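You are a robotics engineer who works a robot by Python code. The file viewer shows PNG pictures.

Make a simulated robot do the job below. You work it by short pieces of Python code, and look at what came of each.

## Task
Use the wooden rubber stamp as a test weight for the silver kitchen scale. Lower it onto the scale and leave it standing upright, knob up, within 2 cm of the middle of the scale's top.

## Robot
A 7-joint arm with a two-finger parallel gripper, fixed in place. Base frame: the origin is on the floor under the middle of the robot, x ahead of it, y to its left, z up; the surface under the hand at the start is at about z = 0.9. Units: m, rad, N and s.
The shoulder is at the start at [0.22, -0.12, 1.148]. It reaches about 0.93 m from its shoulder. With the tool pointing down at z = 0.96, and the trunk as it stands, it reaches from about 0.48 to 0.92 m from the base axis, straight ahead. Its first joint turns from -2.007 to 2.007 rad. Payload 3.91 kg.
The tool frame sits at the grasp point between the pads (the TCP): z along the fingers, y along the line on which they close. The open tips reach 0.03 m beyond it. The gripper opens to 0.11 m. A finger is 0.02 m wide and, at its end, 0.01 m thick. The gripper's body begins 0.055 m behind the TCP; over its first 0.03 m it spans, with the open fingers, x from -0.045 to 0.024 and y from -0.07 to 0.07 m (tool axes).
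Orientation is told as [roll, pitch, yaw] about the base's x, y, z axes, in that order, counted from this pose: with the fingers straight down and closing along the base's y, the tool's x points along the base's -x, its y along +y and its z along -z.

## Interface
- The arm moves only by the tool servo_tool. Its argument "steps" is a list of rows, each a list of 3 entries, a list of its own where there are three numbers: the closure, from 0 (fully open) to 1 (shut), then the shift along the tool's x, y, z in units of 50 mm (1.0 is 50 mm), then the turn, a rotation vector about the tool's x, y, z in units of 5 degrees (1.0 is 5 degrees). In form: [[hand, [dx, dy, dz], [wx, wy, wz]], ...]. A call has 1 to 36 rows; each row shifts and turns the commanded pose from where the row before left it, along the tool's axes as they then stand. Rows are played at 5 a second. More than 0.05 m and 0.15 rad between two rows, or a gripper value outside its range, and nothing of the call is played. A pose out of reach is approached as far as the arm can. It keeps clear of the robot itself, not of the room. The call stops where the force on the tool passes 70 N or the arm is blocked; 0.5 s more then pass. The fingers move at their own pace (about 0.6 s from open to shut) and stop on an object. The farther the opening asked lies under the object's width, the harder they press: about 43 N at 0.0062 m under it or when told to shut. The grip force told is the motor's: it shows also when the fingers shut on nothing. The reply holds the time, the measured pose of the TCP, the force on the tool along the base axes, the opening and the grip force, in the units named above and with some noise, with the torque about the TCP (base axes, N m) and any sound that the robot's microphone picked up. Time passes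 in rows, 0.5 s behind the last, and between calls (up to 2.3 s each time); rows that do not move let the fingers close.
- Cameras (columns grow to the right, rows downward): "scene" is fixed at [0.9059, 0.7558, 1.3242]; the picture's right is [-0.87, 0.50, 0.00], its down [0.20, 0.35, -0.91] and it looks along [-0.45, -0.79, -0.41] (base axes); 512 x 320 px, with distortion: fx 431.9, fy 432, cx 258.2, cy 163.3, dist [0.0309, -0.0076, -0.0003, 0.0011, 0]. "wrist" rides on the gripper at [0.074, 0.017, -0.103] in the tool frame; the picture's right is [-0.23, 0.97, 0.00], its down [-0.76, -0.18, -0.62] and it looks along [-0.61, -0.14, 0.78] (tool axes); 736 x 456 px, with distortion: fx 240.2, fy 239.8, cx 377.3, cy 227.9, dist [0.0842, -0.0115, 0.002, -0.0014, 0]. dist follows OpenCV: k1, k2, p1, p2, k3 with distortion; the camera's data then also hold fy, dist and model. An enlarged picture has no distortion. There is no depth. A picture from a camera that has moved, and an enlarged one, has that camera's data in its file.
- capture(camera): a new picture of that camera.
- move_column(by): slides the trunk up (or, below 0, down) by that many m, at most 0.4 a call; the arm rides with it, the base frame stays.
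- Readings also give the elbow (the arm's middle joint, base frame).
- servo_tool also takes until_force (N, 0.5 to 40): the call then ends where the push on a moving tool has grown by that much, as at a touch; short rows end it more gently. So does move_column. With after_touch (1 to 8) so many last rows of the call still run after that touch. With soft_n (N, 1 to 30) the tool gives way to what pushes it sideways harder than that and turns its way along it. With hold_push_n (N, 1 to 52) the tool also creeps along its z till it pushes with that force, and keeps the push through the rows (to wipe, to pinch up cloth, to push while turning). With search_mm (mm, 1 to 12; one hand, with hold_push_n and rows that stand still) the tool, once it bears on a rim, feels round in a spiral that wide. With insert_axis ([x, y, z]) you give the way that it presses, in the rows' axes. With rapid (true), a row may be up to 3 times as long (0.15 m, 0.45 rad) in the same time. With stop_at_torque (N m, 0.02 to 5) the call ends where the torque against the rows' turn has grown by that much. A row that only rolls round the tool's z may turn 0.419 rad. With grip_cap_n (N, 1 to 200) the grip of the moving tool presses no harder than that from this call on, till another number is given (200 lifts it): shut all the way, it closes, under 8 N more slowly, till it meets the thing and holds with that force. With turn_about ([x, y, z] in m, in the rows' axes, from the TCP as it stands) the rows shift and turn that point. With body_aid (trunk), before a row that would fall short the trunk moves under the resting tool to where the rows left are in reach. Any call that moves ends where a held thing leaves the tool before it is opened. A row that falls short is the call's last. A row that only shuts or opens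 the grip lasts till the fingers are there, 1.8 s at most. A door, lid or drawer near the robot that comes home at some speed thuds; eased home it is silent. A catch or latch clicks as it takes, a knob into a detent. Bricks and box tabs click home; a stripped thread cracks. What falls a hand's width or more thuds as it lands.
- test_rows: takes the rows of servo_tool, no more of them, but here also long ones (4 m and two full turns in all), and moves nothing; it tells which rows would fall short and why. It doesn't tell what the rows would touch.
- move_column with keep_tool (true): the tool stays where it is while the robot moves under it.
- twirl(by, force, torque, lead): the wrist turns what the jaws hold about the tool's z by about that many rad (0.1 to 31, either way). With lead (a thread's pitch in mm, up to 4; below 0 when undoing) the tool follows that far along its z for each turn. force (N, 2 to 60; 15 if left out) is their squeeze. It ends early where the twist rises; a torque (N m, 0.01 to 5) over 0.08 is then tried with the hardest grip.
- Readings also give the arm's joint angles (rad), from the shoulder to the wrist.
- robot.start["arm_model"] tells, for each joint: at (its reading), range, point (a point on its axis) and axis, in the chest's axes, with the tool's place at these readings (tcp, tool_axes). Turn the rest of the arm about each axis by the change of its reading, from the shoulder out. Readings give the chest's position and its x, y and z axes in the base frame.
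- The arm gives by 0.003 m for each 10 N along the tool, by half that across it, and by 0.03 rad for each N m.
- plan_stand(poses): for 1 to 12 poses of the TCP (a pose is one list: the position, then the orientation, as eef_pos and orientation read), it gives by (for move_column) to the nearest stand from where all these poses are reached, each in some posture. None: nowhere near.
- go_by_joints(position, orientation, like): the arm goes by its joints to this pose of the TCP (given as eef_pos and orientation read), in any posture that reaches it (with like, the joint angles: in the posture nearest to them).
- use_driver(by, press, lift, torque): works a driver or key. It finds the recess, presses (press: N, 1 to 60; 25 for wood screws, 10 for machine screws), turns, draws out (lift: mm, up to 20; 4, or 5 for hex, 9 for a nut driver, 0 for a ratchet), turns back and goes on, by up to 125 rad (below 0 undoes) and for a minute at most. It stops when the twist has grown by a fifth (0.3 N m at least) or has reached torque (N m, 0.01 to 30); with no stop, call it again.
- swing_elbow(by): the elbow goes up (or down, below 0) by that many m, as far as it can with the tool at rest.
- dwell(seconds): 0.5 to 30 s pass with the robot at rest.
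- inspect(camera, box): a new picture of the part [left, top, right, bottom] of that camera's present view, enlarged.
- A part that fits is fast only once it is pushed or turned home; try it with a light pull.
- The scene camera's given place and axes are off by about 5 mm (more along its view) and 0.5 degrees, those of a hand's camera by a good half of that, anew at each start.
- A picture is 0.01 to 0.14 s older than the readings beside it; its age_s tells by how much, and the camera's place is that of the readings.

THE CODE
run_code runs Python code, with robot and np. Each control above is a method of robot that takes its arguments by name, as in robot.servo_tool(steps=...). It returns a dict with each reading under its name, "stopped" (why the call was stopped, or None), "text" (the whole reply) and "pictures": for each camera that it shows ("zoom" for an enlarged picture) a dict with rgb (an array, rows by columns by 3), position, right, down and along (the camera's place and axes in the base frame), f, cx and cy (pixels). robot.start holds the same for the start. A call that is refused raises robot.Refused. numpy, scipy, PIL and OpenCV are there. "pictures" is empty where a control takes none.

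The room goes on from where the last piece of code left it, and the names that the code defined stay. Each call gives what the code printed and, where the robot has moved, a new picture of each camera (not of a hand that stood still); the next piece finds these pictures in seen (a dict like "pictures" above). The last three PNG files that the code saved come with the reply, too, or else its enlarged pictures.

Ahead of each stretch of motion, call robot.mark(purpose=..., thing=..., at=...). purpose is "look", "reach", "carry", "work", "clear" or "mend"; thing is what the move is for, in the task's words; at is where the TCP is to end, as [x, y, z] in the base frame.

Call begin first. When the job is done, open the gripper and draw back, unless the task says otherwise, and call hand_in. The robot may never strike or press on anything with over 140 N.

Request:
begin()

```text
The code runs in /workdir/runs/start0.
t: 0.0
eef_pos: [0.6254, -0.2352, 1.1284]
orientation: [0.002, 0.0, 0.0]
ft_force: [0.3, -0.6, -0.7]
torque: [-0.01, 0.01, 0.01]
finger_gap: 0.1099
grasp_force: 0.1
joint angles: [0.225, 0.241, -0.056, 1.983, 0.017, 0.918, -0.29]
elbow: [0.3427, -0.1548, 1.5106]
trunk travel left (down, up): [-0.723, 0.267]
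chest position: [0.2215, -0.0004, 1.1483]
chest axes: [[1.0, -0.0002, -0.0009], [0.0002, 1.0, 0.0006], [0.0009, -0.0006, 1.0]]
at 0 s; pictures: scene, wrist
```

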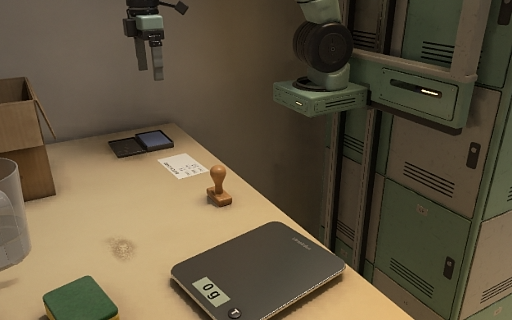

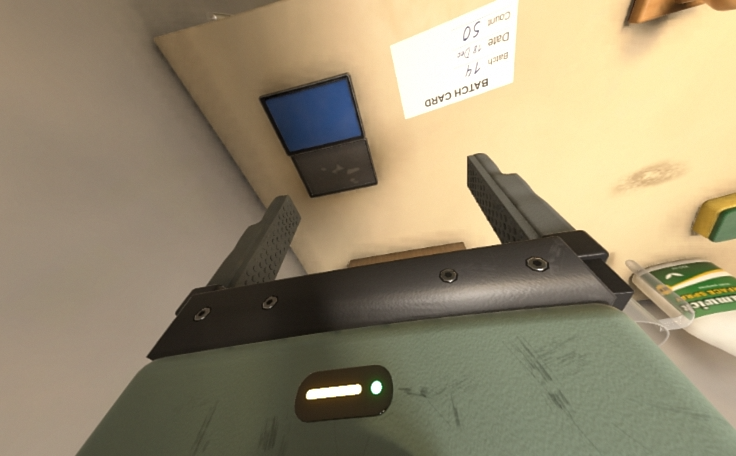

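```python
from PIL import Image
import cv2
print({k:(v if k not in('pictures','arm_model') else None) for k,v in robot.start.items()})
for c,p in robot.start['pictures'].items():
    print(c,{k:v for k,v in p.items() if k!='rgb'})
zs=robot.inspect(camera='scene',box=[185,155,255,215])
zs=zs['pictures']['zoom']; print({k:v for k,v in zs.items() if k!='rgb'}, zs['rgb'].shape)
Image.fromarray(zs['rgb']).save('zs.png')
zc=robot.inspect(camera='scene',box=[160,205,360,320])['pictures']['zoom']; print({k:v for k,v in zc.items() if k!='rgb'}, zc['rgb'].shape)
Image.fromarray(zc['rgb']).save('zc.png')
```

```text
{'stopped': None, 'text': 't: 0.0\neef_pos: [0.6254, -0.2352, 1.1284]\norientation: [0.002, 0.0, 0.0]\nft_force: [0.3, -0.6, -0.7]\ntorque: [-0.01, 0.01, 0.01]\nfinger_gap: 0.1099\ngrasp_force: 0.1\njoint angles: [0.225, 0.241, -0.056, 1.983, 0.017, 0.918, -0.29]\nelbow: [0.3427, -0.1548, 1.5106]\ntrunk travel left (down, up): [-0.723, 0.267]\nchest position: [0.2215, -0.0004, 1.1483]\nchest axes: [[1.0, -0.0002, -0.0009], [0.0002, 1.0, 0.0006], [0.0009, -0.0006, 1.0]]', 't': 0.0, 'eef_pos': [0.6254, -0.2352, 1.1284], 'orientation': [0.002, 0.0, 0.0], 'ft_force': [0.3, -0.6, -0.7], 'torque': [-0.01, 0.01, 0.01], 'finger_gap': 0.1099, 'grasp_force': 0.1, 'joint angles': [0.225, 0.241, -0.056, 1.983, 0.017, 0.918, -0.29], 'elbow': [0.3427, -0.1548, 1.5106], 'trunk travel left (down, up)': [-0.723, 0.267], 'chest position': [0.2215, -0.0004, 1.1483], 'chest axes': [[1.0, -0.0002, -0.0009], [0.0002, 1.0, 0.0006], [0.0009, -0.0006, 1.0]], 'pictures': None, 'arm_model': None}
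scene {'position': array([0.9059, 0.7558, 1.3242]), 'right': array([-0.8676,  0.4973,  0.    ]), 'down': array([ 0.2028,  0.3538, -0.9131]), 'along': array([-0.454 , -0.7922, -0.4078]), 'f': 431.9, 'cx': 258.2, 'cy': 163.3, 'fy': 432.0, 'dist': array([ 0.0309, -0.0076, -0.0003,  0.0011,  0.    ]), 'model': 'radial', 'age_s': 0.079}
wrist {'position': array([ 0.5527, -0.2162,  1.2324]), 'right': array([ 2.279e-01,  9.736e-01, -7.000e-04]), 'down': array([ 0.7624, -0.1781,  0.6221]), 'along': array([ 0.6056, -0.1423, -0.7829]), 'f': 240.2, 'cx': 377.3, 'cy': 227.9, 'fy': 239.8, 'dist': array([ 0.0842, -0.0115,  0.002 , -0.0014,  0.    ]), 'model': 'radial', 'age_s': 0.039}
{'position': array([0.9059, 0.7558, 1.3242]), 'right': array([-0.8676,  0.4973,  0.    ]), 'down': array([ 0.2028,  0.3538, -0.9131]), 'along': array([-0.454 , -0.7922, -0.4078]), 'f': 2303.5, 'cx': 459.5, 'cy': 44.4, 'age_s': 0.079} (320, 512, 3)
{'position': array([0.9059, 0.7558, 1.3242]), 'right': array([-0.8676,  0.4973,  0.    ]), 'down': array([ 0.2028,  0.3538, -0.9131]), 'along': array([-0.454 , -0.7922, -0.4078]), 'f': 1107.8, 'cx': 251.5, 'cy': -93.7, 'age_s': 0.079} (320, 512, 3)
at 0 s; pictures: zs.png, zc.png
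```

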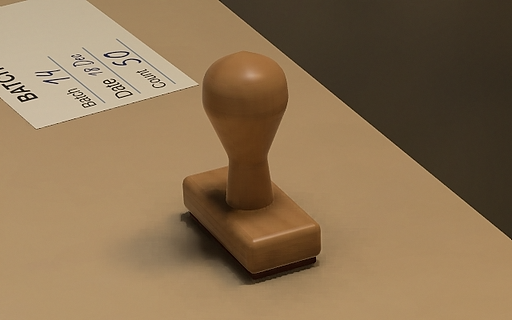

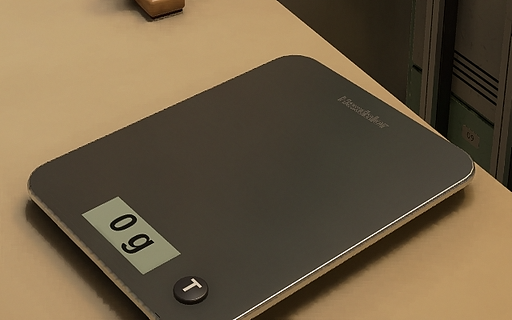

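```python
def ray(p,u,v):
    fx=p['f'];fy=p.get('fy',fx)
    K=np.array([[fx,0,p['cx']],[0,fy,p['cy']],[0,0,1.]])
    d=np.array(p.get('dist',np.zeros(5)),float)
    x,y=cv2.undistortPoints(np.array([[[u,v]]],float),K,d)[0,0]
    r=x*np.array(p['right'])+y*np.array(p['down'])+np.array(p['along'])
    return np.array(p['position']),r/np.linalg.norm(r)
def onz(p,u,v,z):
    o,r=ray(p,u,v);return o+r*(z-o[2])/r[2]
def tri(*rs):
    A=np.zeros((3,3));b=np.zeros(3)
    for o,r in rs:
        M=np.eye(3)-np.outer(r,r);A+=M;b+=M@o
    x=np.linalg.solve(A,b)
    return x,[np.linalg.norm(np.cross(x-o,r)) for o,r in rs]
def proj(p,X):
    X=np.atleast_2d(X)-np.array(p['position'])
    c=np.stack([X@p['right'],X@p['down'],X@p['along']],1)
    fx=p['f'];fy=p.get('fy',fx)
    K=np.array([[fx,0,p['cx']],[0,fy,p['cy']],[0,0,1.]])
    return cv2.projectPoints(c,np.zeros(3),np.zeros(3),K,np.array(p.get('dist',np.zeros(5)),float))[0][:,0]
np.set_printoptions(precision=4,suppress=True)
S0=robot.start['pictures']['scene'];W0=robot.start['pictures']['wrist']
zp=robot.inspect(camera='scene',box=[100,120,220,195])['pictures']['zoom']
Image.fromarray(zp['rgb']).resize((1024,640),Image.LANCZOS).save('zp.png')
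zw=robot.inspect(camera='wrist',box=[240,0,560,200])['pictures']['zoom']
Image.fromarray(zw['rgb']).save('zw.png')
zw2=robot.inspect(camera='wrist',box=[600,0,736,84])['pictures']['zoom']
Image.fromarray(zw2['rgb']).save('zw2.png')
```

```text
at 0 s; pictures: zp.png, zw.png, zw2.png
```

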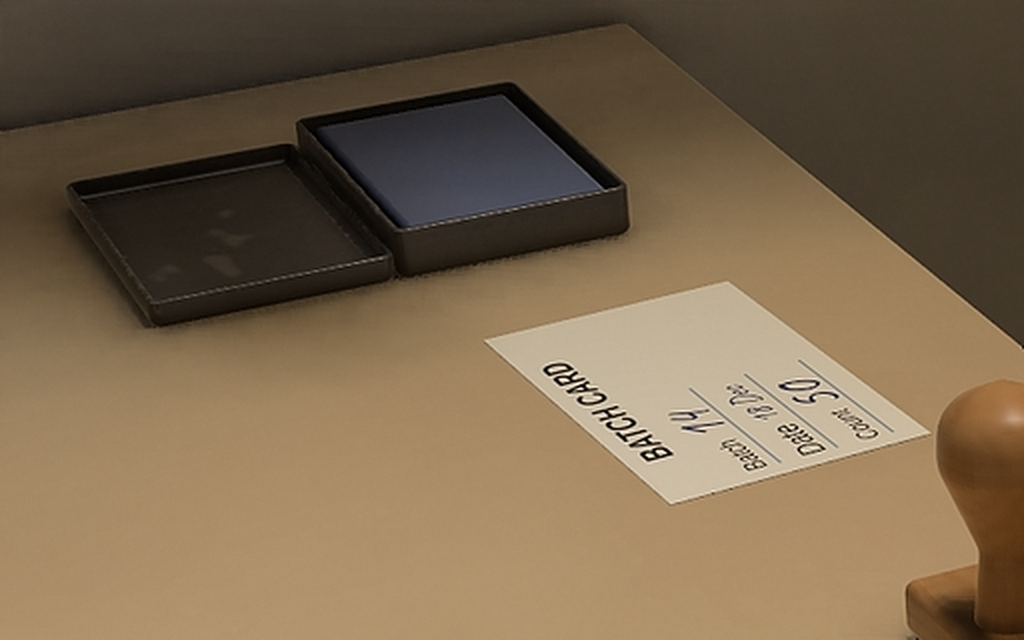

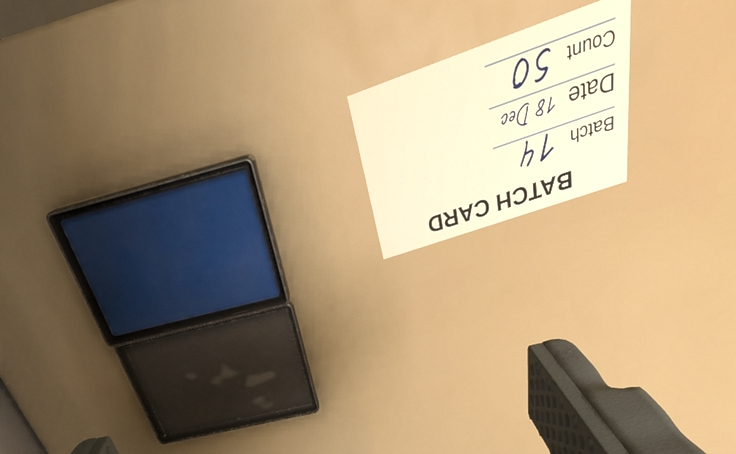

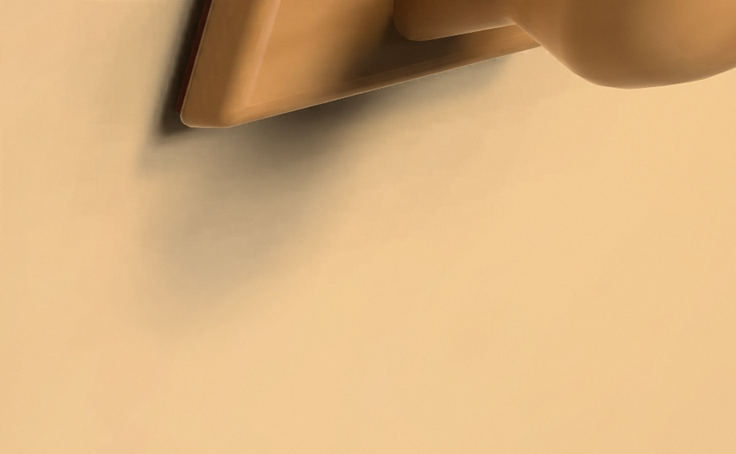

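```python
for a,b in [((484,340),(384,259)),((728,281),(347.5,96.5)),((671,504),(627,182))]:
    print(tri(ray(zp,(a[0]+.5)/2-.5,(a[1]+.5)/2-.5),ray(zw,*b)))
for z in (0.895,0.9,0.905):
    print('z',z)
    print('rubber',[onz(zs,*q,z) for q in [(252,282),(317,265)]])
    print('wood bottom',[onz(zs,*q,z+.005) for q in [(183,203),(250,274),(322,254)]])
    print('wood top',[onz(zs,*q,z+.02) for q in [(182,178),(251,244),(322,224)]], 'neck', onz(zs,249,199,z+.02))
    print('scale',[onz(zc,*q,z+.02) for q in [(18,176),(296,48),(492,163)]])
```

```text
(array([ 0.642 , -0.2004,  0.9043]), [np.float64(0.0005643808502016828), np.float64(0.0005643808502015149)])
(array([ 0.5672, -0.2055,  0.905 ]), [np.float64(0.0012537230152732538), np.float64(0.0012537230152733832)])
(array([ 0.6332, -0.0755,  0.9034]), [np.float64(0.0013775218182677195), np.float64(0.0013775218182677331)])
z 0.895
rubber [array([0.6024, 0.0714, 0.895 ]), array([0.5758, 0.0719, 0.895 ])]
wood bottom [array([0.6032, 0.01  , 0.9   ]), array([0.6041, 0.0736, 0.9   ]), array([0.5743, 0.0734, 0.9   ])]
wood top [array([0.606 , 0.0173, 0.915 ]), array([0.6051, 0.078 , 0.915 ]), array([0.5758, 0.0772, 0.915 ])] neck [0.5909 0.0458 0.915 ]
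scale [array([0.7619, 0.2292, 0.915 ]), array([0.5448, 0.1887, 0.915 ]), array([0.5126, 0.3579, 0.915 ])]
z 0.9
rubber [array([0.606 , 0.0793, 0.9   ]), array([0.5796, 0.0799, 0.9   ])]
wood bottom [array([0.6067, 0.0188, 0.905 ]), array([0.6077, 0.0817, 0.905 ]), array([0.5782, 0.0814, 0.905 ])]
wood top [array([0.6096, 0.0263, 0.92  ]), array([0.6088, 0.0863, 0.92  ]), array([0.5798, 0.0855, 0.92  ])] neck [0.5947 0.0545 0.92  ]
scale [array([0.7636, 0.2356, 0.92  ]), array([0.5492, 0.1957, 0.92  ]), array([0.5174, 0.3628, 0.92  ])]
z 0.905
rubber [array([0.6095, 0.0873, 0.905 ]), array([0.5835, 0.0879, 0.905 ])]
wood bottom [array([0.6103, 0.0275, 0.91  ]), array([0.6112, 0.0897, 0.91  ]), array([0.5821, 0.0895, 0.91  ])]
wood top [array([0.6133, 0.0353, 0.925 ]), array([0.6125, 0.0945, 0.925 ]), array([0.5839, 0.0938, 0.925 ])] neck [0.5986 0.0632 0.925 ]
scale [array([0.7654, 0.2421, 0.925 ]), array([0.5536, 0.2026, 0.925 ]), array([0.5222, 0.3676, 0.925 ])]
at 0 s; pictures: none, as the robot has not moved
```

```python
from scipy.spatial.transform import Rotation as Rot
R0=np.diag([-1.,1,-1])
def Rof(o): return Rot.from_euler('xyz',o).as_matrix()@R0
def rows_for(state,pts,hands,ori=(0,0,0)):
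    p=np.array(state['eef_pos']);R=Rof(state['orientation']);n=len(pts)
    w=Rot.from_matrix(R.T@Rof(ori)).as_rotvec()/n if ori is not None else np.zeros(3)
    hands=np.broadcast_to(hands,(n,));out=[]
    for q,h in zip(pts,hands):
        out.append([float(h),(R.T@(np.array(q)-p)/.05).tolist(),(w/np.radians(5)).tolist()])
        p=np.array(q);R=R@Rot.from_rotvec(w).as_matrix()
    return out
def bez(ctrl,n):
    ctrl=np.array(ctrl,float)
    def B(t):
        c=ctrl.copy()
        while len(c)>1:c=c[:-1]*(1-t)+c[1:]*t
        return c[0]
    P=np.array([B(t) for t in np.linspace(0,1,300)])
    L=np.r_[0,np.cumsum(np.linalg.norm(np.diff(P,axis=0),axis=1))]
    s=np.arange(1,n+1)/n;s=(3*s**2-2*s**3)*L[-1]
    return np.stack([np.interp(s,L,P[:,i]) for i in range(3)],1)
ax=(np.array([.596,.056,0]),np.array([0,0,1.]))
print('knob',tri(ray(zs,245.5,92),ax),'top',tri(ray(zs,245,51),ax))
st=robot.start;p0=np.array(st['eef_pos']);pre=np.array([.596,.056,1.04])
rows=rows_for(st,bez([p0,[.596,.056,1.13],pre],13),np.linspace(0,.3,13))
print(robot.test_rows(steps=rows)['text'])
print(robot.plan_stand(poses=[[.596,.056,.965,0,0,0],[.64,.3,.985,0,0,0],[.64,.3,1.1,0,0,0]])['text'])
robot.mark(purpose='reach',thing='wooden rubber stamp',at=pre.tolist())
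st=robot.servo_tool(steps=rows);print(st['text'])
```

```text
knob (array([0.5956, 0.0562, 0.9651]), [np.float64(0.00044908955534993456), np.float64(0.00044908955535018376)]) top (array([0.5954, 0.0563, 0.9815]), [np.float64(0.0006687751548952142), np.float64(0.0006687751548949181)])
every row is in reach
by: 0.1
t: 3.8
eef_pos: [0.5938, 0.0583, 1.0417]
orientation: [-0.003, 0.003, -0.004]
ft_force: [-0.2, 0.0, 0.1]
torque: [0.01, 0.0, -0.01]
finger_gap: 0.0769
grasp_force: 0.1
joint angles: [-0.323, 0.38, 0.148, 2.101, -0.091, 0.668, 0.538]
elbow: [0.3818, -0.0577, 1.4882]
joints allow a turn about the tool's z of: [3.665, -4.538]
trunk travel left (down, up): [-0.723, 0.267]
chest position: [0.2215, 0.0001, 1.1483]
chest axes: [[1.0, 0.0, -0.0009], [0.0, 1.0, 0.0003], [0.0009, -0.0003, 1.0]]
at 4 s; pictures: scene, wrist
```

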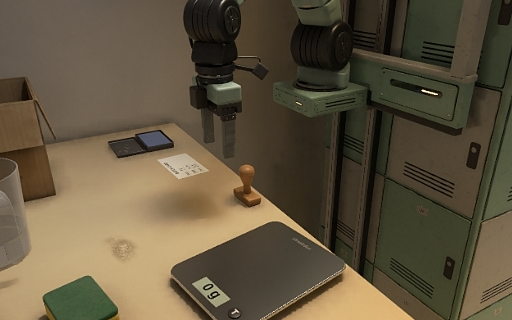

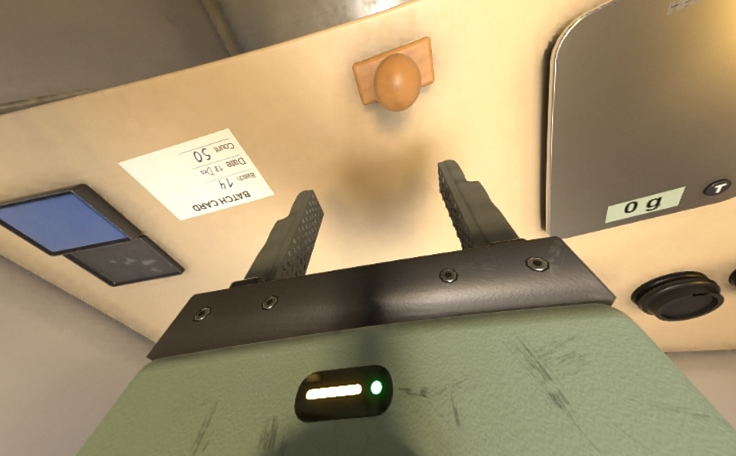

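```python
S1=seen['scene'];W1=seen['wrist']
zs1=robot.inspect(camera='scene',box=[213,155,283,215])['pictures']['zoom']
Image.fromarray(zs1['rgb']).save('zs1.png')
zw1=robot.inspect(camera='wrist',box=[315,25,475,125])['pictures']['zoom']
Image.fromarray(zw1['rgb']).save('zw1.png')
zw3=robot.inspect(camera='wrist',box=[500,0,736,260])['pictures']['zoom']
Image.fromarray(zw3['rgb']).save('zw3.png')
```

```text
at 4 s; pictures: zs1.png, zw1.png, zw3.png
```

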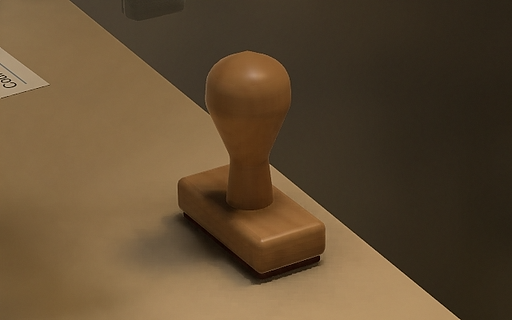

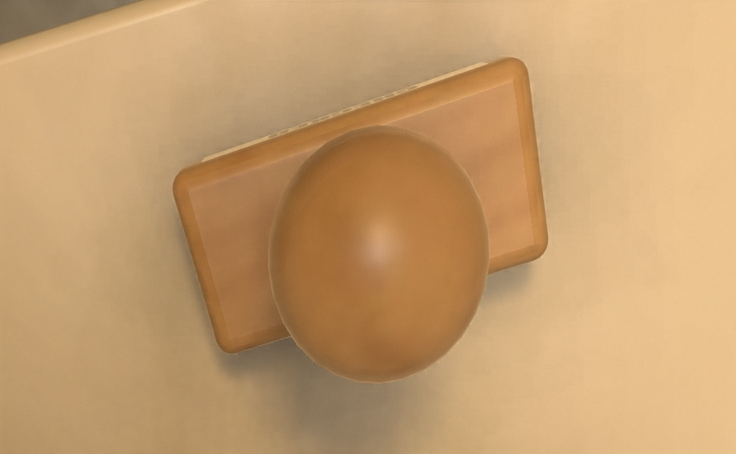

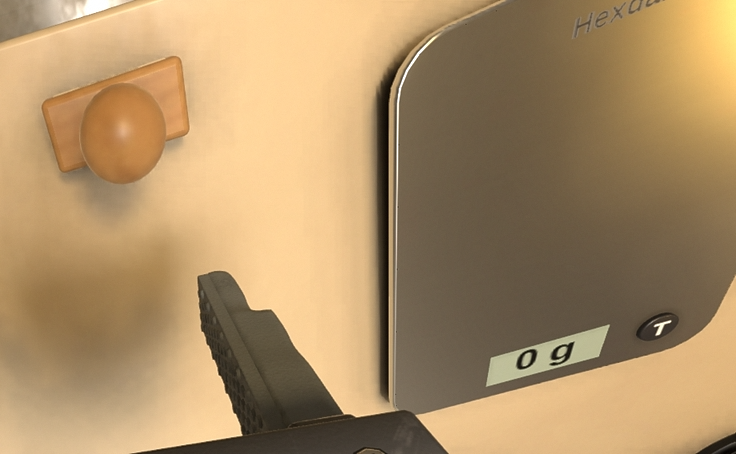

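```python
k,e=tri(ray(zs1,248.5,92),ray(zw1,379,255));print('knob',k,e)
print('knob dia',86/zs1['f']*((k-zs1['position'])@zs1['along']))
for z in (.918,.922):
    c=np.array([onz(zw1,*q,z) for q in [(170,172),(524,53),(551,254),(220,357)]]);print(c,c.mean(0))
for a,b in [((82,215),(486,387)),((119,197),(491,357)),((181,253),(609,324)),((142,274),(598,357)),((191,287),(659,326))]:
    print(tri(ray(zc,*a),ray(zw3,*b)))
for a,b in [((484,340),(181,220)),((728,281),(119,163)),((671,504),(275,195)),((930,434),(229,128))]:
    print('card',tri(ray(zp,(a[0]+.5)/2-.5,(a[1]+.5)/2-.5),ray(W1,*b)))
for a,b in [((384,259),(181,220)),((347.5,96.5),(119,163)),((627,182),(275,195))]:
    print('card ww',tri(ray(zw,*a),ray(W1,*b)))
def ortho(p,z,x0=.48,x1=.8,y0=.13,y1=.45,res=.0005):
    xs=np.arange(x0,x1,res);ys=np.arange(y0,y1,res)
    X,Y=np.meshgrid(xs,ys,indexing='ij')
    uv=proj(p,np.stack([X.ravel(),Y.ravel(),np.full(X.size,z)],1)).reshape(*X.shape,2).astype(np.float32)
    return cv2.remap(p['rgb'],uv[...,0],uv[...,1],cv2.INTER_LINEAR)
zc1=robot.inspect(camera='scene',box=[160,205,360,320])['pictures']['zoom']
Image.fromarray(np.hstack([ortho(zc1,.921),ortho(W1,.921)])).save('o.png')
```

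```text
knob [0.5471 0.0845 0.9653] [np.float64(0.00011483848818289889), np.float64(0.00011483848818290073)]
knob dia 0.03140193932641128
[[0.5342 0.0544 0.918 ]
 [0.5321 0.1136 0.918 ]
 [0.561  0.1153 0.918 ]
 [0.5634 0.0549 0.918 ]] [0.5476 0.0846 0.918 ]
[[0.5339 0.0548 0.922 ]
 [0.5319 0.113  0.922 ]
 [0.5602 0.1146 0.922 ]
 [0.5626 0.0554 0.922 ]] [0.5472 0.0845 0.922 ]
(array([0.7443, 0.2845, 0.9191]), [np.float64(0.0005027981499216618), np.float64(0.0005027981499214415)])
(array([0.7203, 0.2805, 0.919 ]), [np.float64(0.0003797441892173395), np.float64(0.00037974418921736595)])
(array([0.7106, 0.3388, 0.9191]), [np.float64(0.0007311896062484537), np.float64(0.0007311896062486016)])
(array([0.7348, 0.3429, 0.9191]), [np.float64(0.0005426706996531822), np.float64(0.0005426706996533054)])
(array([0.7178, 0.3652, 0.9205]), [np.float64(0.0004049803925954373), np.float64(0.0004049803925954505)])
card (array([ 0.6415, -0.1933,  0.9043]), [np.float64(0.003067928953422153), np.float64(0.003067928953422081)])
card (array([ 0.5674, -0.1951,  0.9067]), [np.float64(0.002926344106356674), np.float64(0.0029263441063565824)])
card (array([ 0.6327, -0.0687,  0.9051]), [np.float64(0.0016551191820924254), np.float64(0.0016551191820924232)])
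card (array([ 0.5583, -0.0725,  0.9064]), [np.float64(0.0016945091717595184), np.float64(0.0016945091717595379)])
card ww (array([ 0.6445, -0.2003,  0.8946]), [np.float64(0.0006784265547208602), np.float64(0.0006784265547211554)])
card ww (array([ 0.5683, -0.2057,  0.8942]), [np.float64(0.0005577698014463142), np.float64(0.0005577698014462554)])
card ww (array([ 0.6359, -0.0729,  0.8958]), [np.float64(0.0004083971173992143), np.float64(0.000408397117399232)])
at 4 s; pictures: o.png
```

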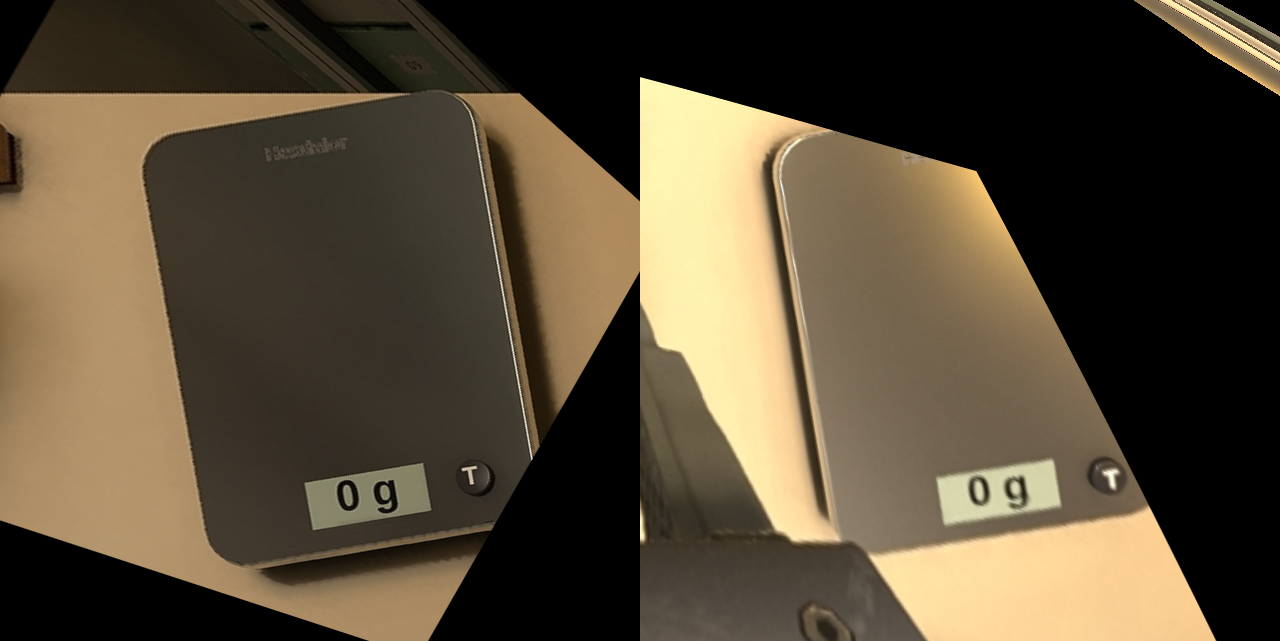

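```python
g=np.array([.5472,.0845,.963]);p0=np.array(st['eef_pos'])
pts=bez([p0,[g[0],g[1],1.042],[g[0],g[1],1.035],g],9);print(pts)
rows=rows_for(st,pts,.3)
print(robot.test_rows(steps=rows)['text'])
robot.mark(purpose='reach',thing='wooden rubber stamp',at=g.tolist())
st=robot.servo_tool(steps=rows);print(st['text'])
```

```text
[[0.5903 0.0603 1.0417]
 [0.5808 0.0656 1.0415]
 [0.5673 0.0732 1.0398]
 [0.5537 0.0809 1.0305]
 [0.5485 0.0838 1.0121]
 [0.5474 0.0844 0.9936]
 [0.5472 0.0845 0.9779]
 [0.5472 0.0845 0.967 ]
 [0.5472 0.0845 0.963 ]]
every row is in reach
t: 6.0
eef_pos: [0.5501, 0.0843, 0.9621]
orientation: [-0.001, 0.001, 0.007]
ft_force: [0.0, -0.5, -0.7]
torque: [0.01, -0.01, -0.02]
finger_gap: 0.0769
grasp_force: 0.0
joint angles: [-0.461, 0.508, 0.117, 2.229, -0.147, 0.414, 0.693]
elbow: [0.4142, -0.0174, 1.4643]
joints allow a turn about the tool's z of: [3.491, -4.712]
trunk travel left (down, up): [-0.723, 0.267]
chest position: [0.2213, 0.0002, 1.1479]
chest axes: [[1.0, 0.0, -0.0009], [0.0, 1.0, 0.0002], [0.0009, -0.0002, 1.0]]
at 6 s; pictures: scene, wrist
```

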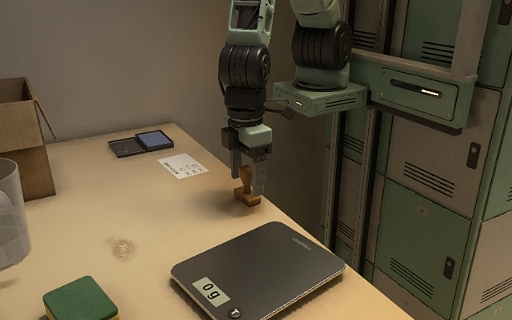

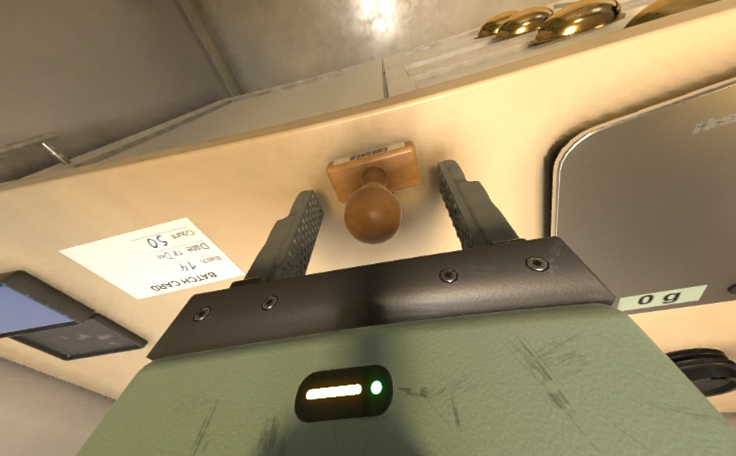

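```python
W2=seen['wrist']
r=robot.inspect(camera='wrist',box=[270,125,490,262]);zw4=r['pictures']['zoom'];print(r['text'])
Image.fromarray(zw4['rgb']).save('zw4.png')
zs2=robot.inspect(camera='scene',box=[203,145,293,215])['pictures']['zoom']
Image.fromarray(zs2['rgb']).save('zs2.png')
print(tri(ray(W2,373,214),ray(zw1,379,255)),tri(ray(W2,373,214),ray(zs1,248.5,92)))
print(proj(zw4,st['eef_pos']),proj(zs2,st['eef_pos']))
```

```text
3.34 times; it has an f, cx and cy of its own
(array([0.5477, 0.084 , 0.9582]), [np.float64(0.0008533316996316607), np.float64(0.0008533316996316371)]) (array([0.5452, 0.0831, 0.9634]), [np.float64(0.0014476501042156766), np.float64(0.0014476501042157393)])
[[354.3732 320.1719]] [[243.2203 132.7784]]
at 6 s; pictures: zw4.png, zs2.png
```

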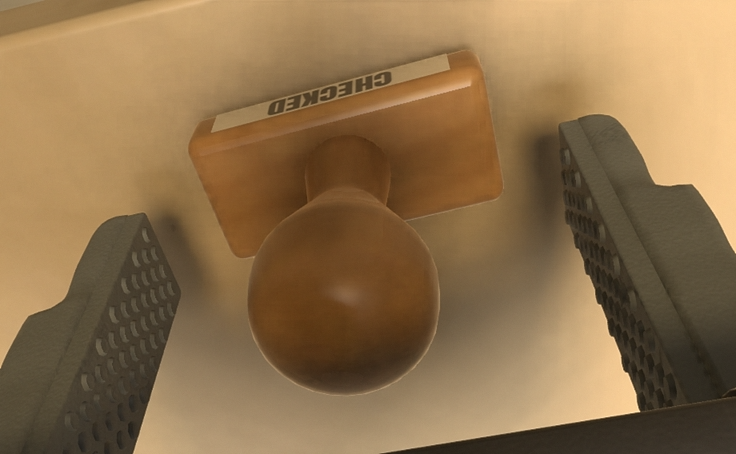

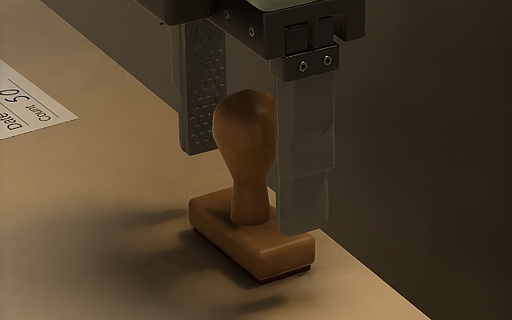

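```python
robot.mark(purpose='reach',thing='wooden rubber stamp',at=[.5473,.0843,.962])
st=robot.servo_tool(steps=[[1,[.056,0,0],[0,0,0]],[1,[0,0,0],[0,0,0]],[1,[0,0,0],[0,0,0]],[1,[0,0,0],[0,0,0]]],grip_cap_n=25);print(st['text'])
```

```text
t: 7.3
eef_pos: [0.5448, 0.0841, 0.9625]
orientation: [0.005, -0.003, 0.003]
ft_force: [0.3, -0.8, 0.6]
mean force: [0.03, -0.12, -0.15]
torque: [-0.02, 0.03, 0.0]
finger_gap: 0.0469
grasp_force: 0.0
joint angles: [-0.461, 0.501, 0.119, 2.248, -0.145, 0.394, 0.695]
elbow: [0.4109, -0.0197, 1.4658]
joints allow a turn about the tool's z of: [3.491, -4.712]
trunk travel left (down, up): [-0.723, 0.267]
chest position: [0.2214, 0.0001, 1.1479]
chest axes: [[1.0, 0.0, -0.0009], [0.0, 1.0, 0.0003], [0.0009, -0.0003, 1.0]]
at 7 s; pictures: scene, wrist
```

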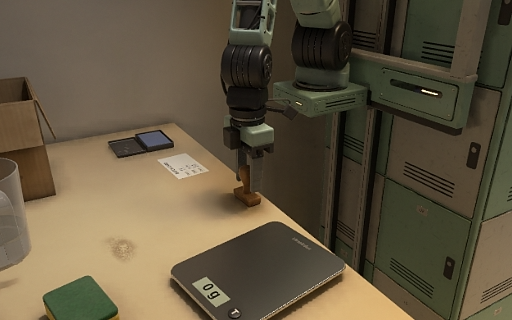

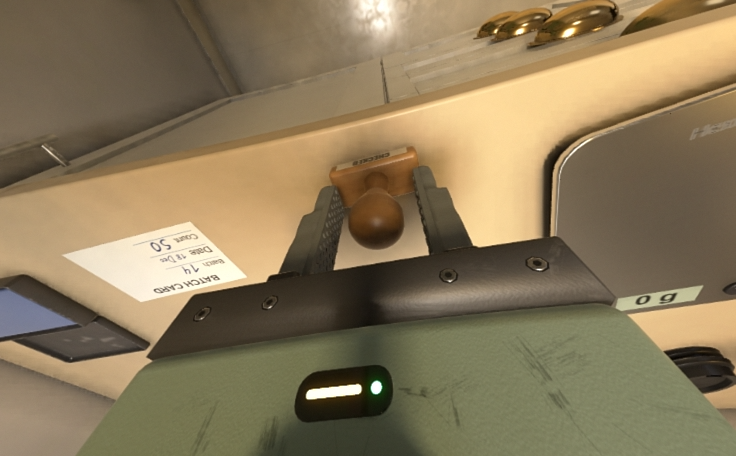

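```python
st=robot.dwell(seconds=.6);print(st['text'])
zw5=robot.inspect(camera='wrist',box=[270,125,490,262])['pictures']['zoom']
Image.fromarray(zw5['rgb']).save('zw5.png')
zs3=robot.inspect(camera='scene',box=[203,145,293,215])['pictures']['zoom']
Image.fromarray(zs3['rgb']).save('zs3.png')
```

```text
t: 8.5
eef_pos: [0.5452, 0.0841, 0.9627]
orientation: [0.005, -0.003, 0.003]
ft_force: [-0.1, -0.2, 2.0]
mean force: [-0.46, -0.23, 1.5]
torque: [0.03, 0.0, -0.01]
finger_gap: 0.0301
grasp_force: 22.9
joint angles: [-0.461, 0.501, 0.119, 2.244, -0.143, 0.398, 0.693]
elbow: [0.4109, -0.0197, 1.4658]
trunk travel left (down, up): [-0.723, 0.267]
chest position: [0.2212, 0.0001, 1.148]
chest axes: [[1.0, 0.0, -0.0008], [0.0, 1.0, 0.0002], [0.0008, -0.0002, 1.0]]
at 8 s; pictures: scene, wrist, zw5.png, zs3.png
```

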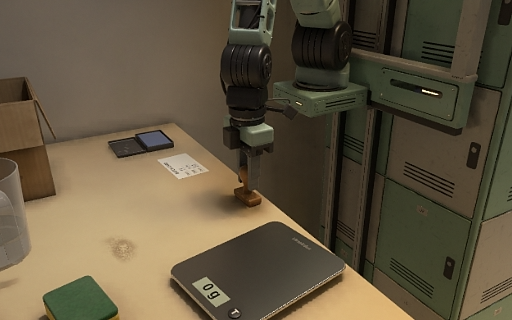

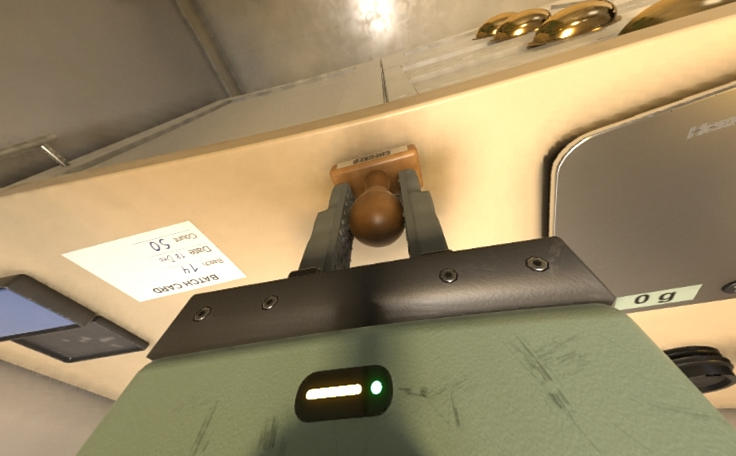

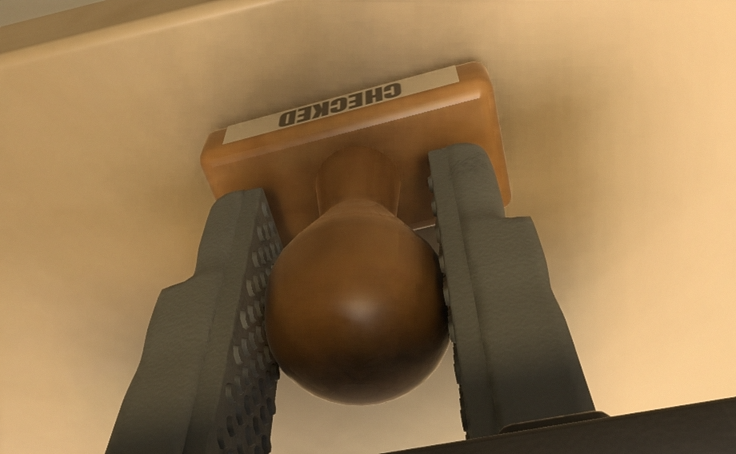

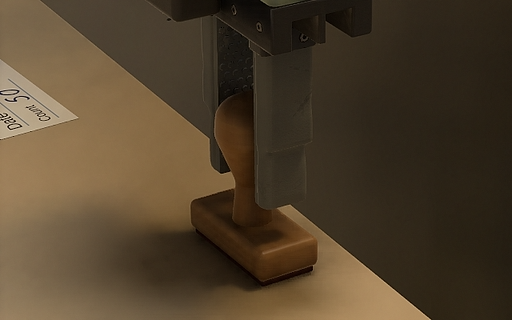

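```python
p0=np.array(st['eef_pos']);tg=np.array([.642,.298,1.0])
pts=bez([p0,[p0[0],p0[1],1.07],[tg[0],tg[1],1.07],tg],15);print(pts)
rows=rows_for(st,pts,1)
t=robot.test_rows(steps=rows)['text'];print(t)
if 'every row' in t:
    robot.mark(purpose='carry',thing='wooden rubber stamp',at=[.642,.298,.981])
    st=robot.servo_tool(steps=rows);print(st['text'])
```

```text
[[0.5452 0.0842 0.9665]
 [0.5458 0.0855 0.9771]
 [0.5481 0.0905 0.9926]
 [0.5532 0.1018 1.0098]
 [0.5613 0.1197 1.0251]
 [0.5716 0.1425 1.0368]
 [0.5833 0.1682 1.0445]
 [0.5955 0.1951 1.0482]
 [0.6075 0.2218 1.0481]
 [0.6188 0.2467 1.0444]
 [0.6286 0.2685 1.0371]
 [0.6362 0.2852 1.0265]
 [0.6406 0.2949 1.0139]
 [0.6419 0.2978 1.0038]
 [0.642  0.298  1.    ]]
every row is in reach
t: 11.8
eef_pos: [0.6425, 0.2985, 0.9973]
orientation: [-0.002, 0.004, 0.003]
ft_force: [-0.1, 0.1, 0.2]
torque: [0.01, 0.0, 0.02]
finger_gap: 0.0301
grasp_force: 22.9
joint angles: [-0.695, 0.822, 0.14, 1.417, -0.129, 0.915, 0.866]
elbow: [0.4526, 0.0812, 1.3789]
joints allow a turn about the tool's z of: [2.793, -4.363]
trunk travel left (down, up): [-0.723, 0.267]
chest position: [0.2215, 0.0005, 1.1479]
chest axes: [[1.0, 0.0, -0.001], [0.0, 1.0, -0.0001], [0.001, 0.0001, 1.0]]
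at 12 s; pictures: scene, wrist
```

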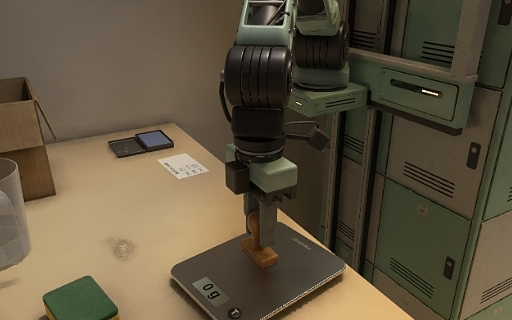

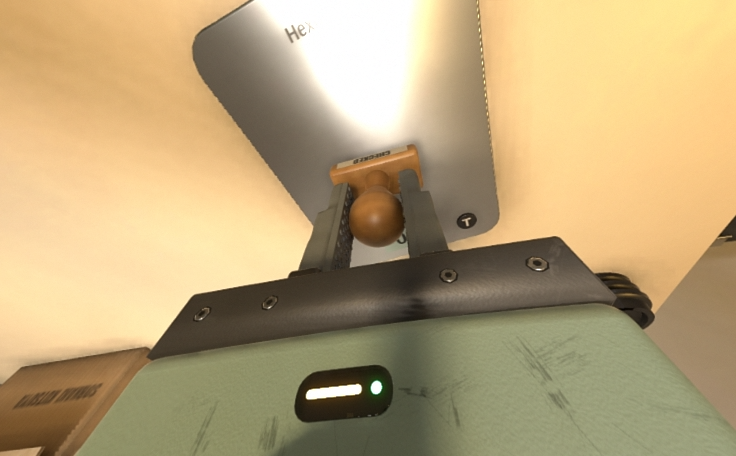

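```python
W3=seen['wrist']
zc2=robot.inspect(camera='scene',box=[160,205,360,320])['pictures']['zoom']
Image.fromarray(zc2['rgb']).save('zc2.png')
print('T',tri(ray(W3,467,221),ray(zc,191,287)),tri(ray(W3,467,221),ray(zw3,659,326)))
ims=[ortho(zc2,.918),ortho(W3,.918)]
for im in ims: cv2.drawMarker(im,(int((st['eef_pos'][1]-.13)/.0005),int((st['eef_pos'][0]-.48)/.0005)),(255,0,0))
Image.fromarray(np.hstack(ims)).save('o.png')
```

```text
T (array([0.7181, 0.3665, 0.9218]), [np.float64(0.00012037402328464526), np.float64(0.00012037402328472125)]) (array([0.7199, 0.3671, 0.9192]), [np.float64(0.0003621004135210195), np.float64(0.00036210041352105943)])
at 12 s; pictures: zc2.png, o.png
```

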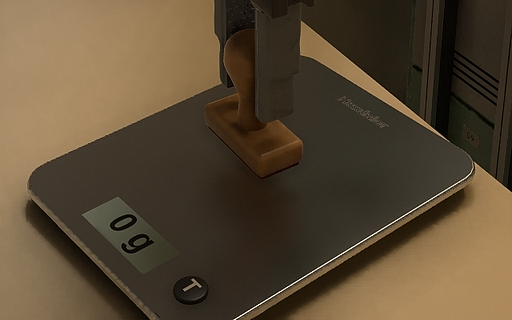

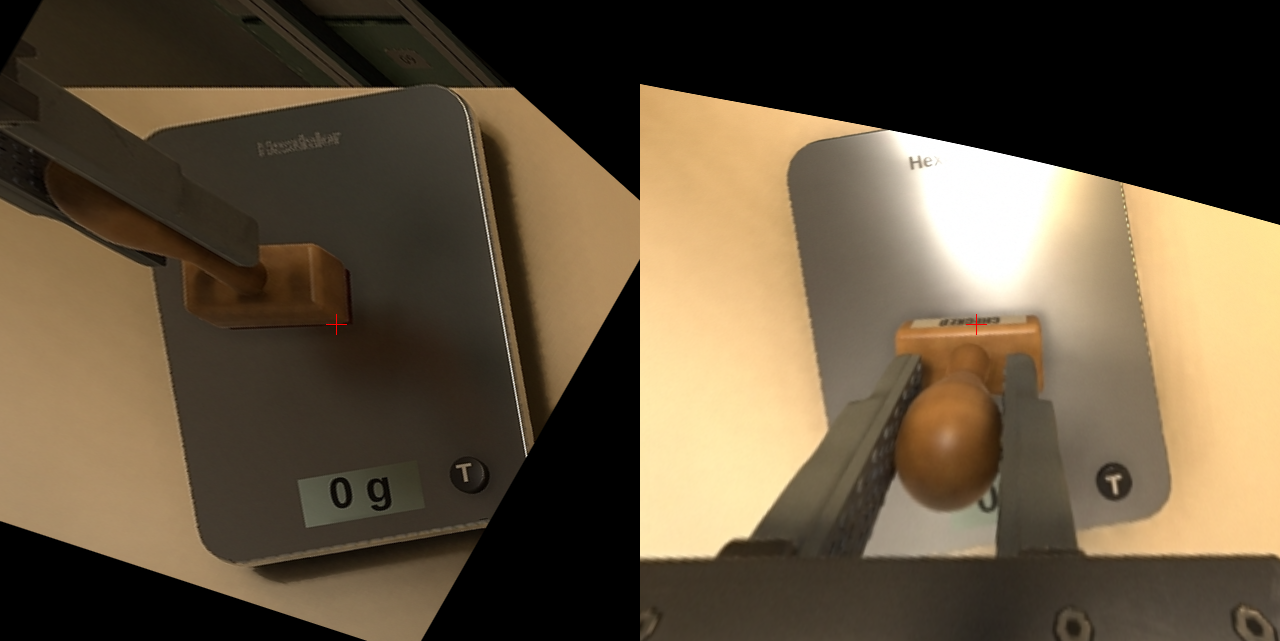

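```python
robot.mark(purpose='carry',thing='wooden rubber stamp',at=[.6425,.2985,.98])
rows=[[1,[0,0,d/50],[0,0,0]] for d in [4,4,3,2]+[1.2]*11]
st=robot.servo_tool(steps=rows,until_force=2);print(st['text'])
zc3=robot.inspect(camera='scene',box=[160,205,360,320])['pictures']['zoom']
Image.fromarray(zc3['rgb']).save('zc3.png')
```

```text
t: 14.2
eef_pos: [0.6421, 0.2962, 0.9826]
orientation: [-0.002, 0.004, 0.003]
ft_force: [0.5, -0.4, 0.2]
torque: [0.01, -0.02, -0.05]
finger_gap: 0.0301
grasp_force: 23.5
joint angles: [-0.696, 0.843, 0.136, 1.429, -0.131, 0.88, 0.869]
elbow: [0.4532, 0.083, 1.3749]
joints allow a turn about the tool's z of: [2.793, -4.363]
trunk travel left (down, up): [-0.723, 0.267]
chest position: [0.2214, 0.0005, 1.1479]
chest axes: [[1.0, 0.0, -0.001], [0.0, 1.0, -0.0001], [0.001, 0.0001, 1.0]]
stopped in row 10: the force on the tool changed by as much as was asked; the commanded pose now lies on the row's line, as far along as the tool got
at 14 s; pictures: scene, wrist, zc3.png
```

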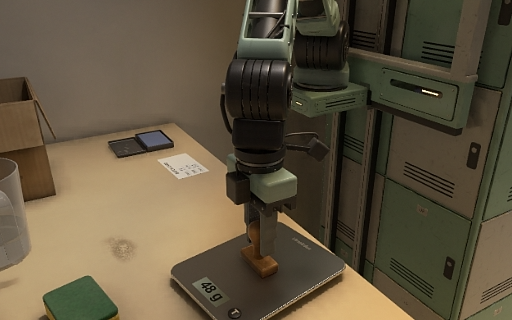

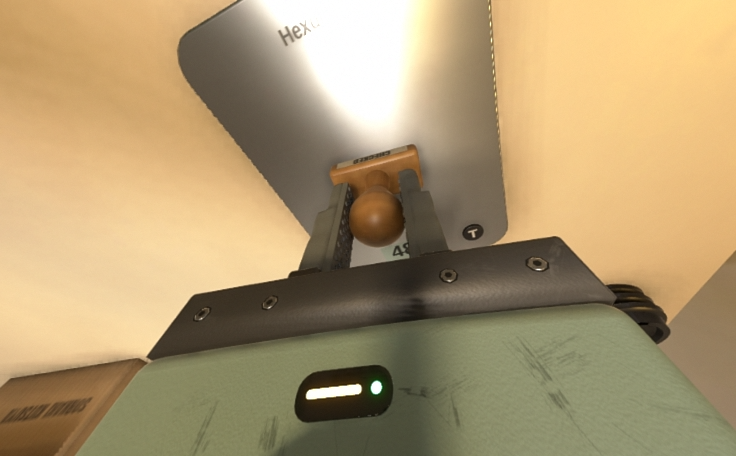

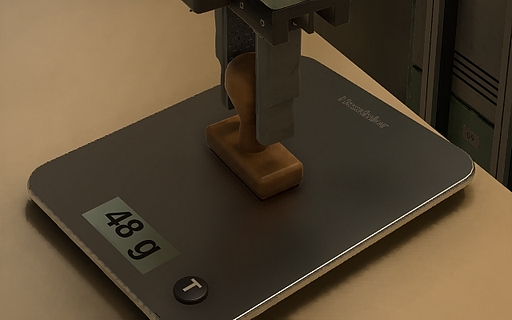

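```python
p0=np.array(st['eef_pos']);up=p0+[0,0,.14]
robot.mark(purpose='clear',thing='wooden rubber stamp',at=up.tolist())
st=robot.servo_tool(steps=[[0,[0,0,0],[0,0,0]]]);print(st['finger_gap'],st['grasp_force'])
if st['finger_gap']>.045:
    st=robot.servo_tool(steps=rows_for(st,bez([st['eef_pos'],up],7),0,ori=None));print(st['text'])
zc4=robot.inspect(camera='scene',box=[160,205,360,320])['pictures']['zoom']
Image.fromarray(zc4['rgb']).save('zc4.png')
Image.fromarray(ortho(zc4,.919)).save('o.png')
```

```text
0.1099 0.1
t: 17.1
eef_pos: [0.6418, 0.2974, 1.1249]
orientation: [-0.004, 0.0, 0.004]
ft_force: [0.0, 0.8, 0.6]
torque: [-0.02, -0.01, -0.01]
finger_gap: 0.1099
grasp_force: 0.1
joint angles: [-0.693, 0.668, 0.148, 1.304, -0.103, 1.18, 0.845]
elbow: [0.42, 0.0515, 1.4275]
joints allow a turn about the tool's z of: [2.793, -4.363]
trunk travel left (down, up): [-0.723, 0.267]
chest position: [0.2214, 0.0005, 1.1479]
chest axes: [[1.0, 0.0, -0.0009], [0.0, 1.0, -0.0001], [0.0009, 0.0001, 1.0]]
at 17 s; pictures: scene, wrist, zc4.png, o.png
```

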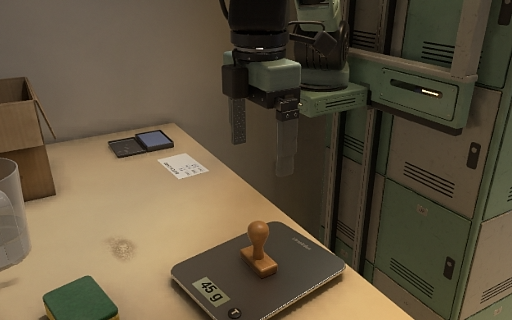

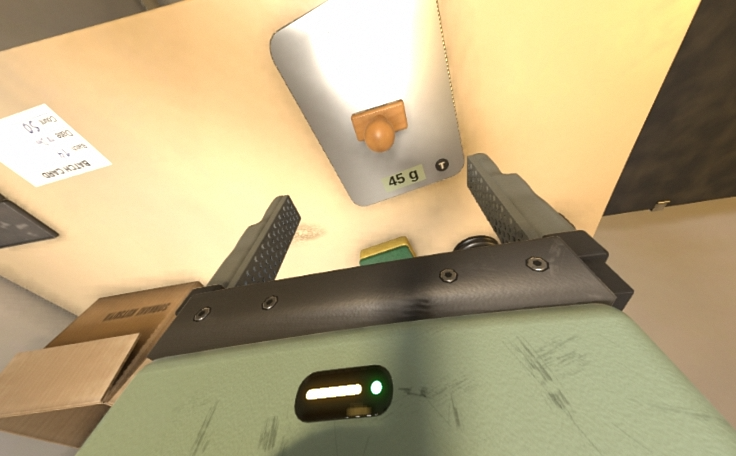

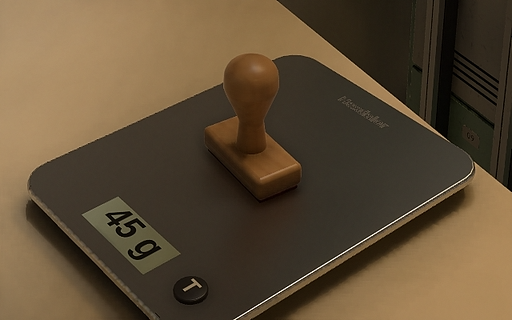

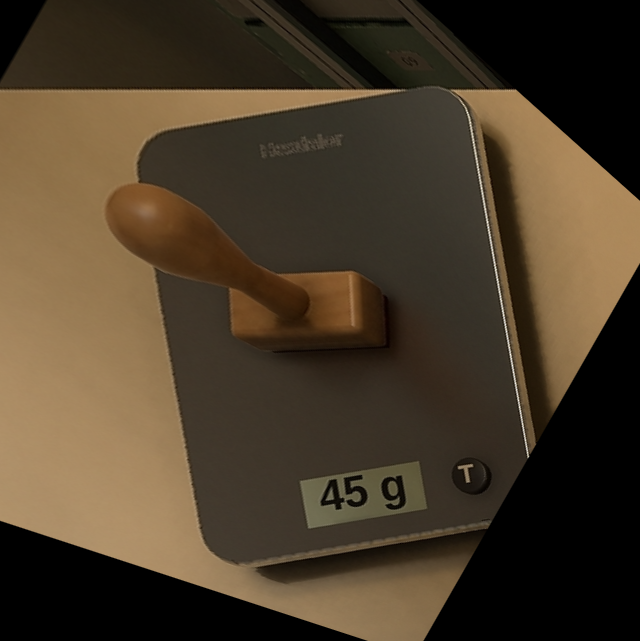

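Request:
hand_in()

```text
Handed in.
```

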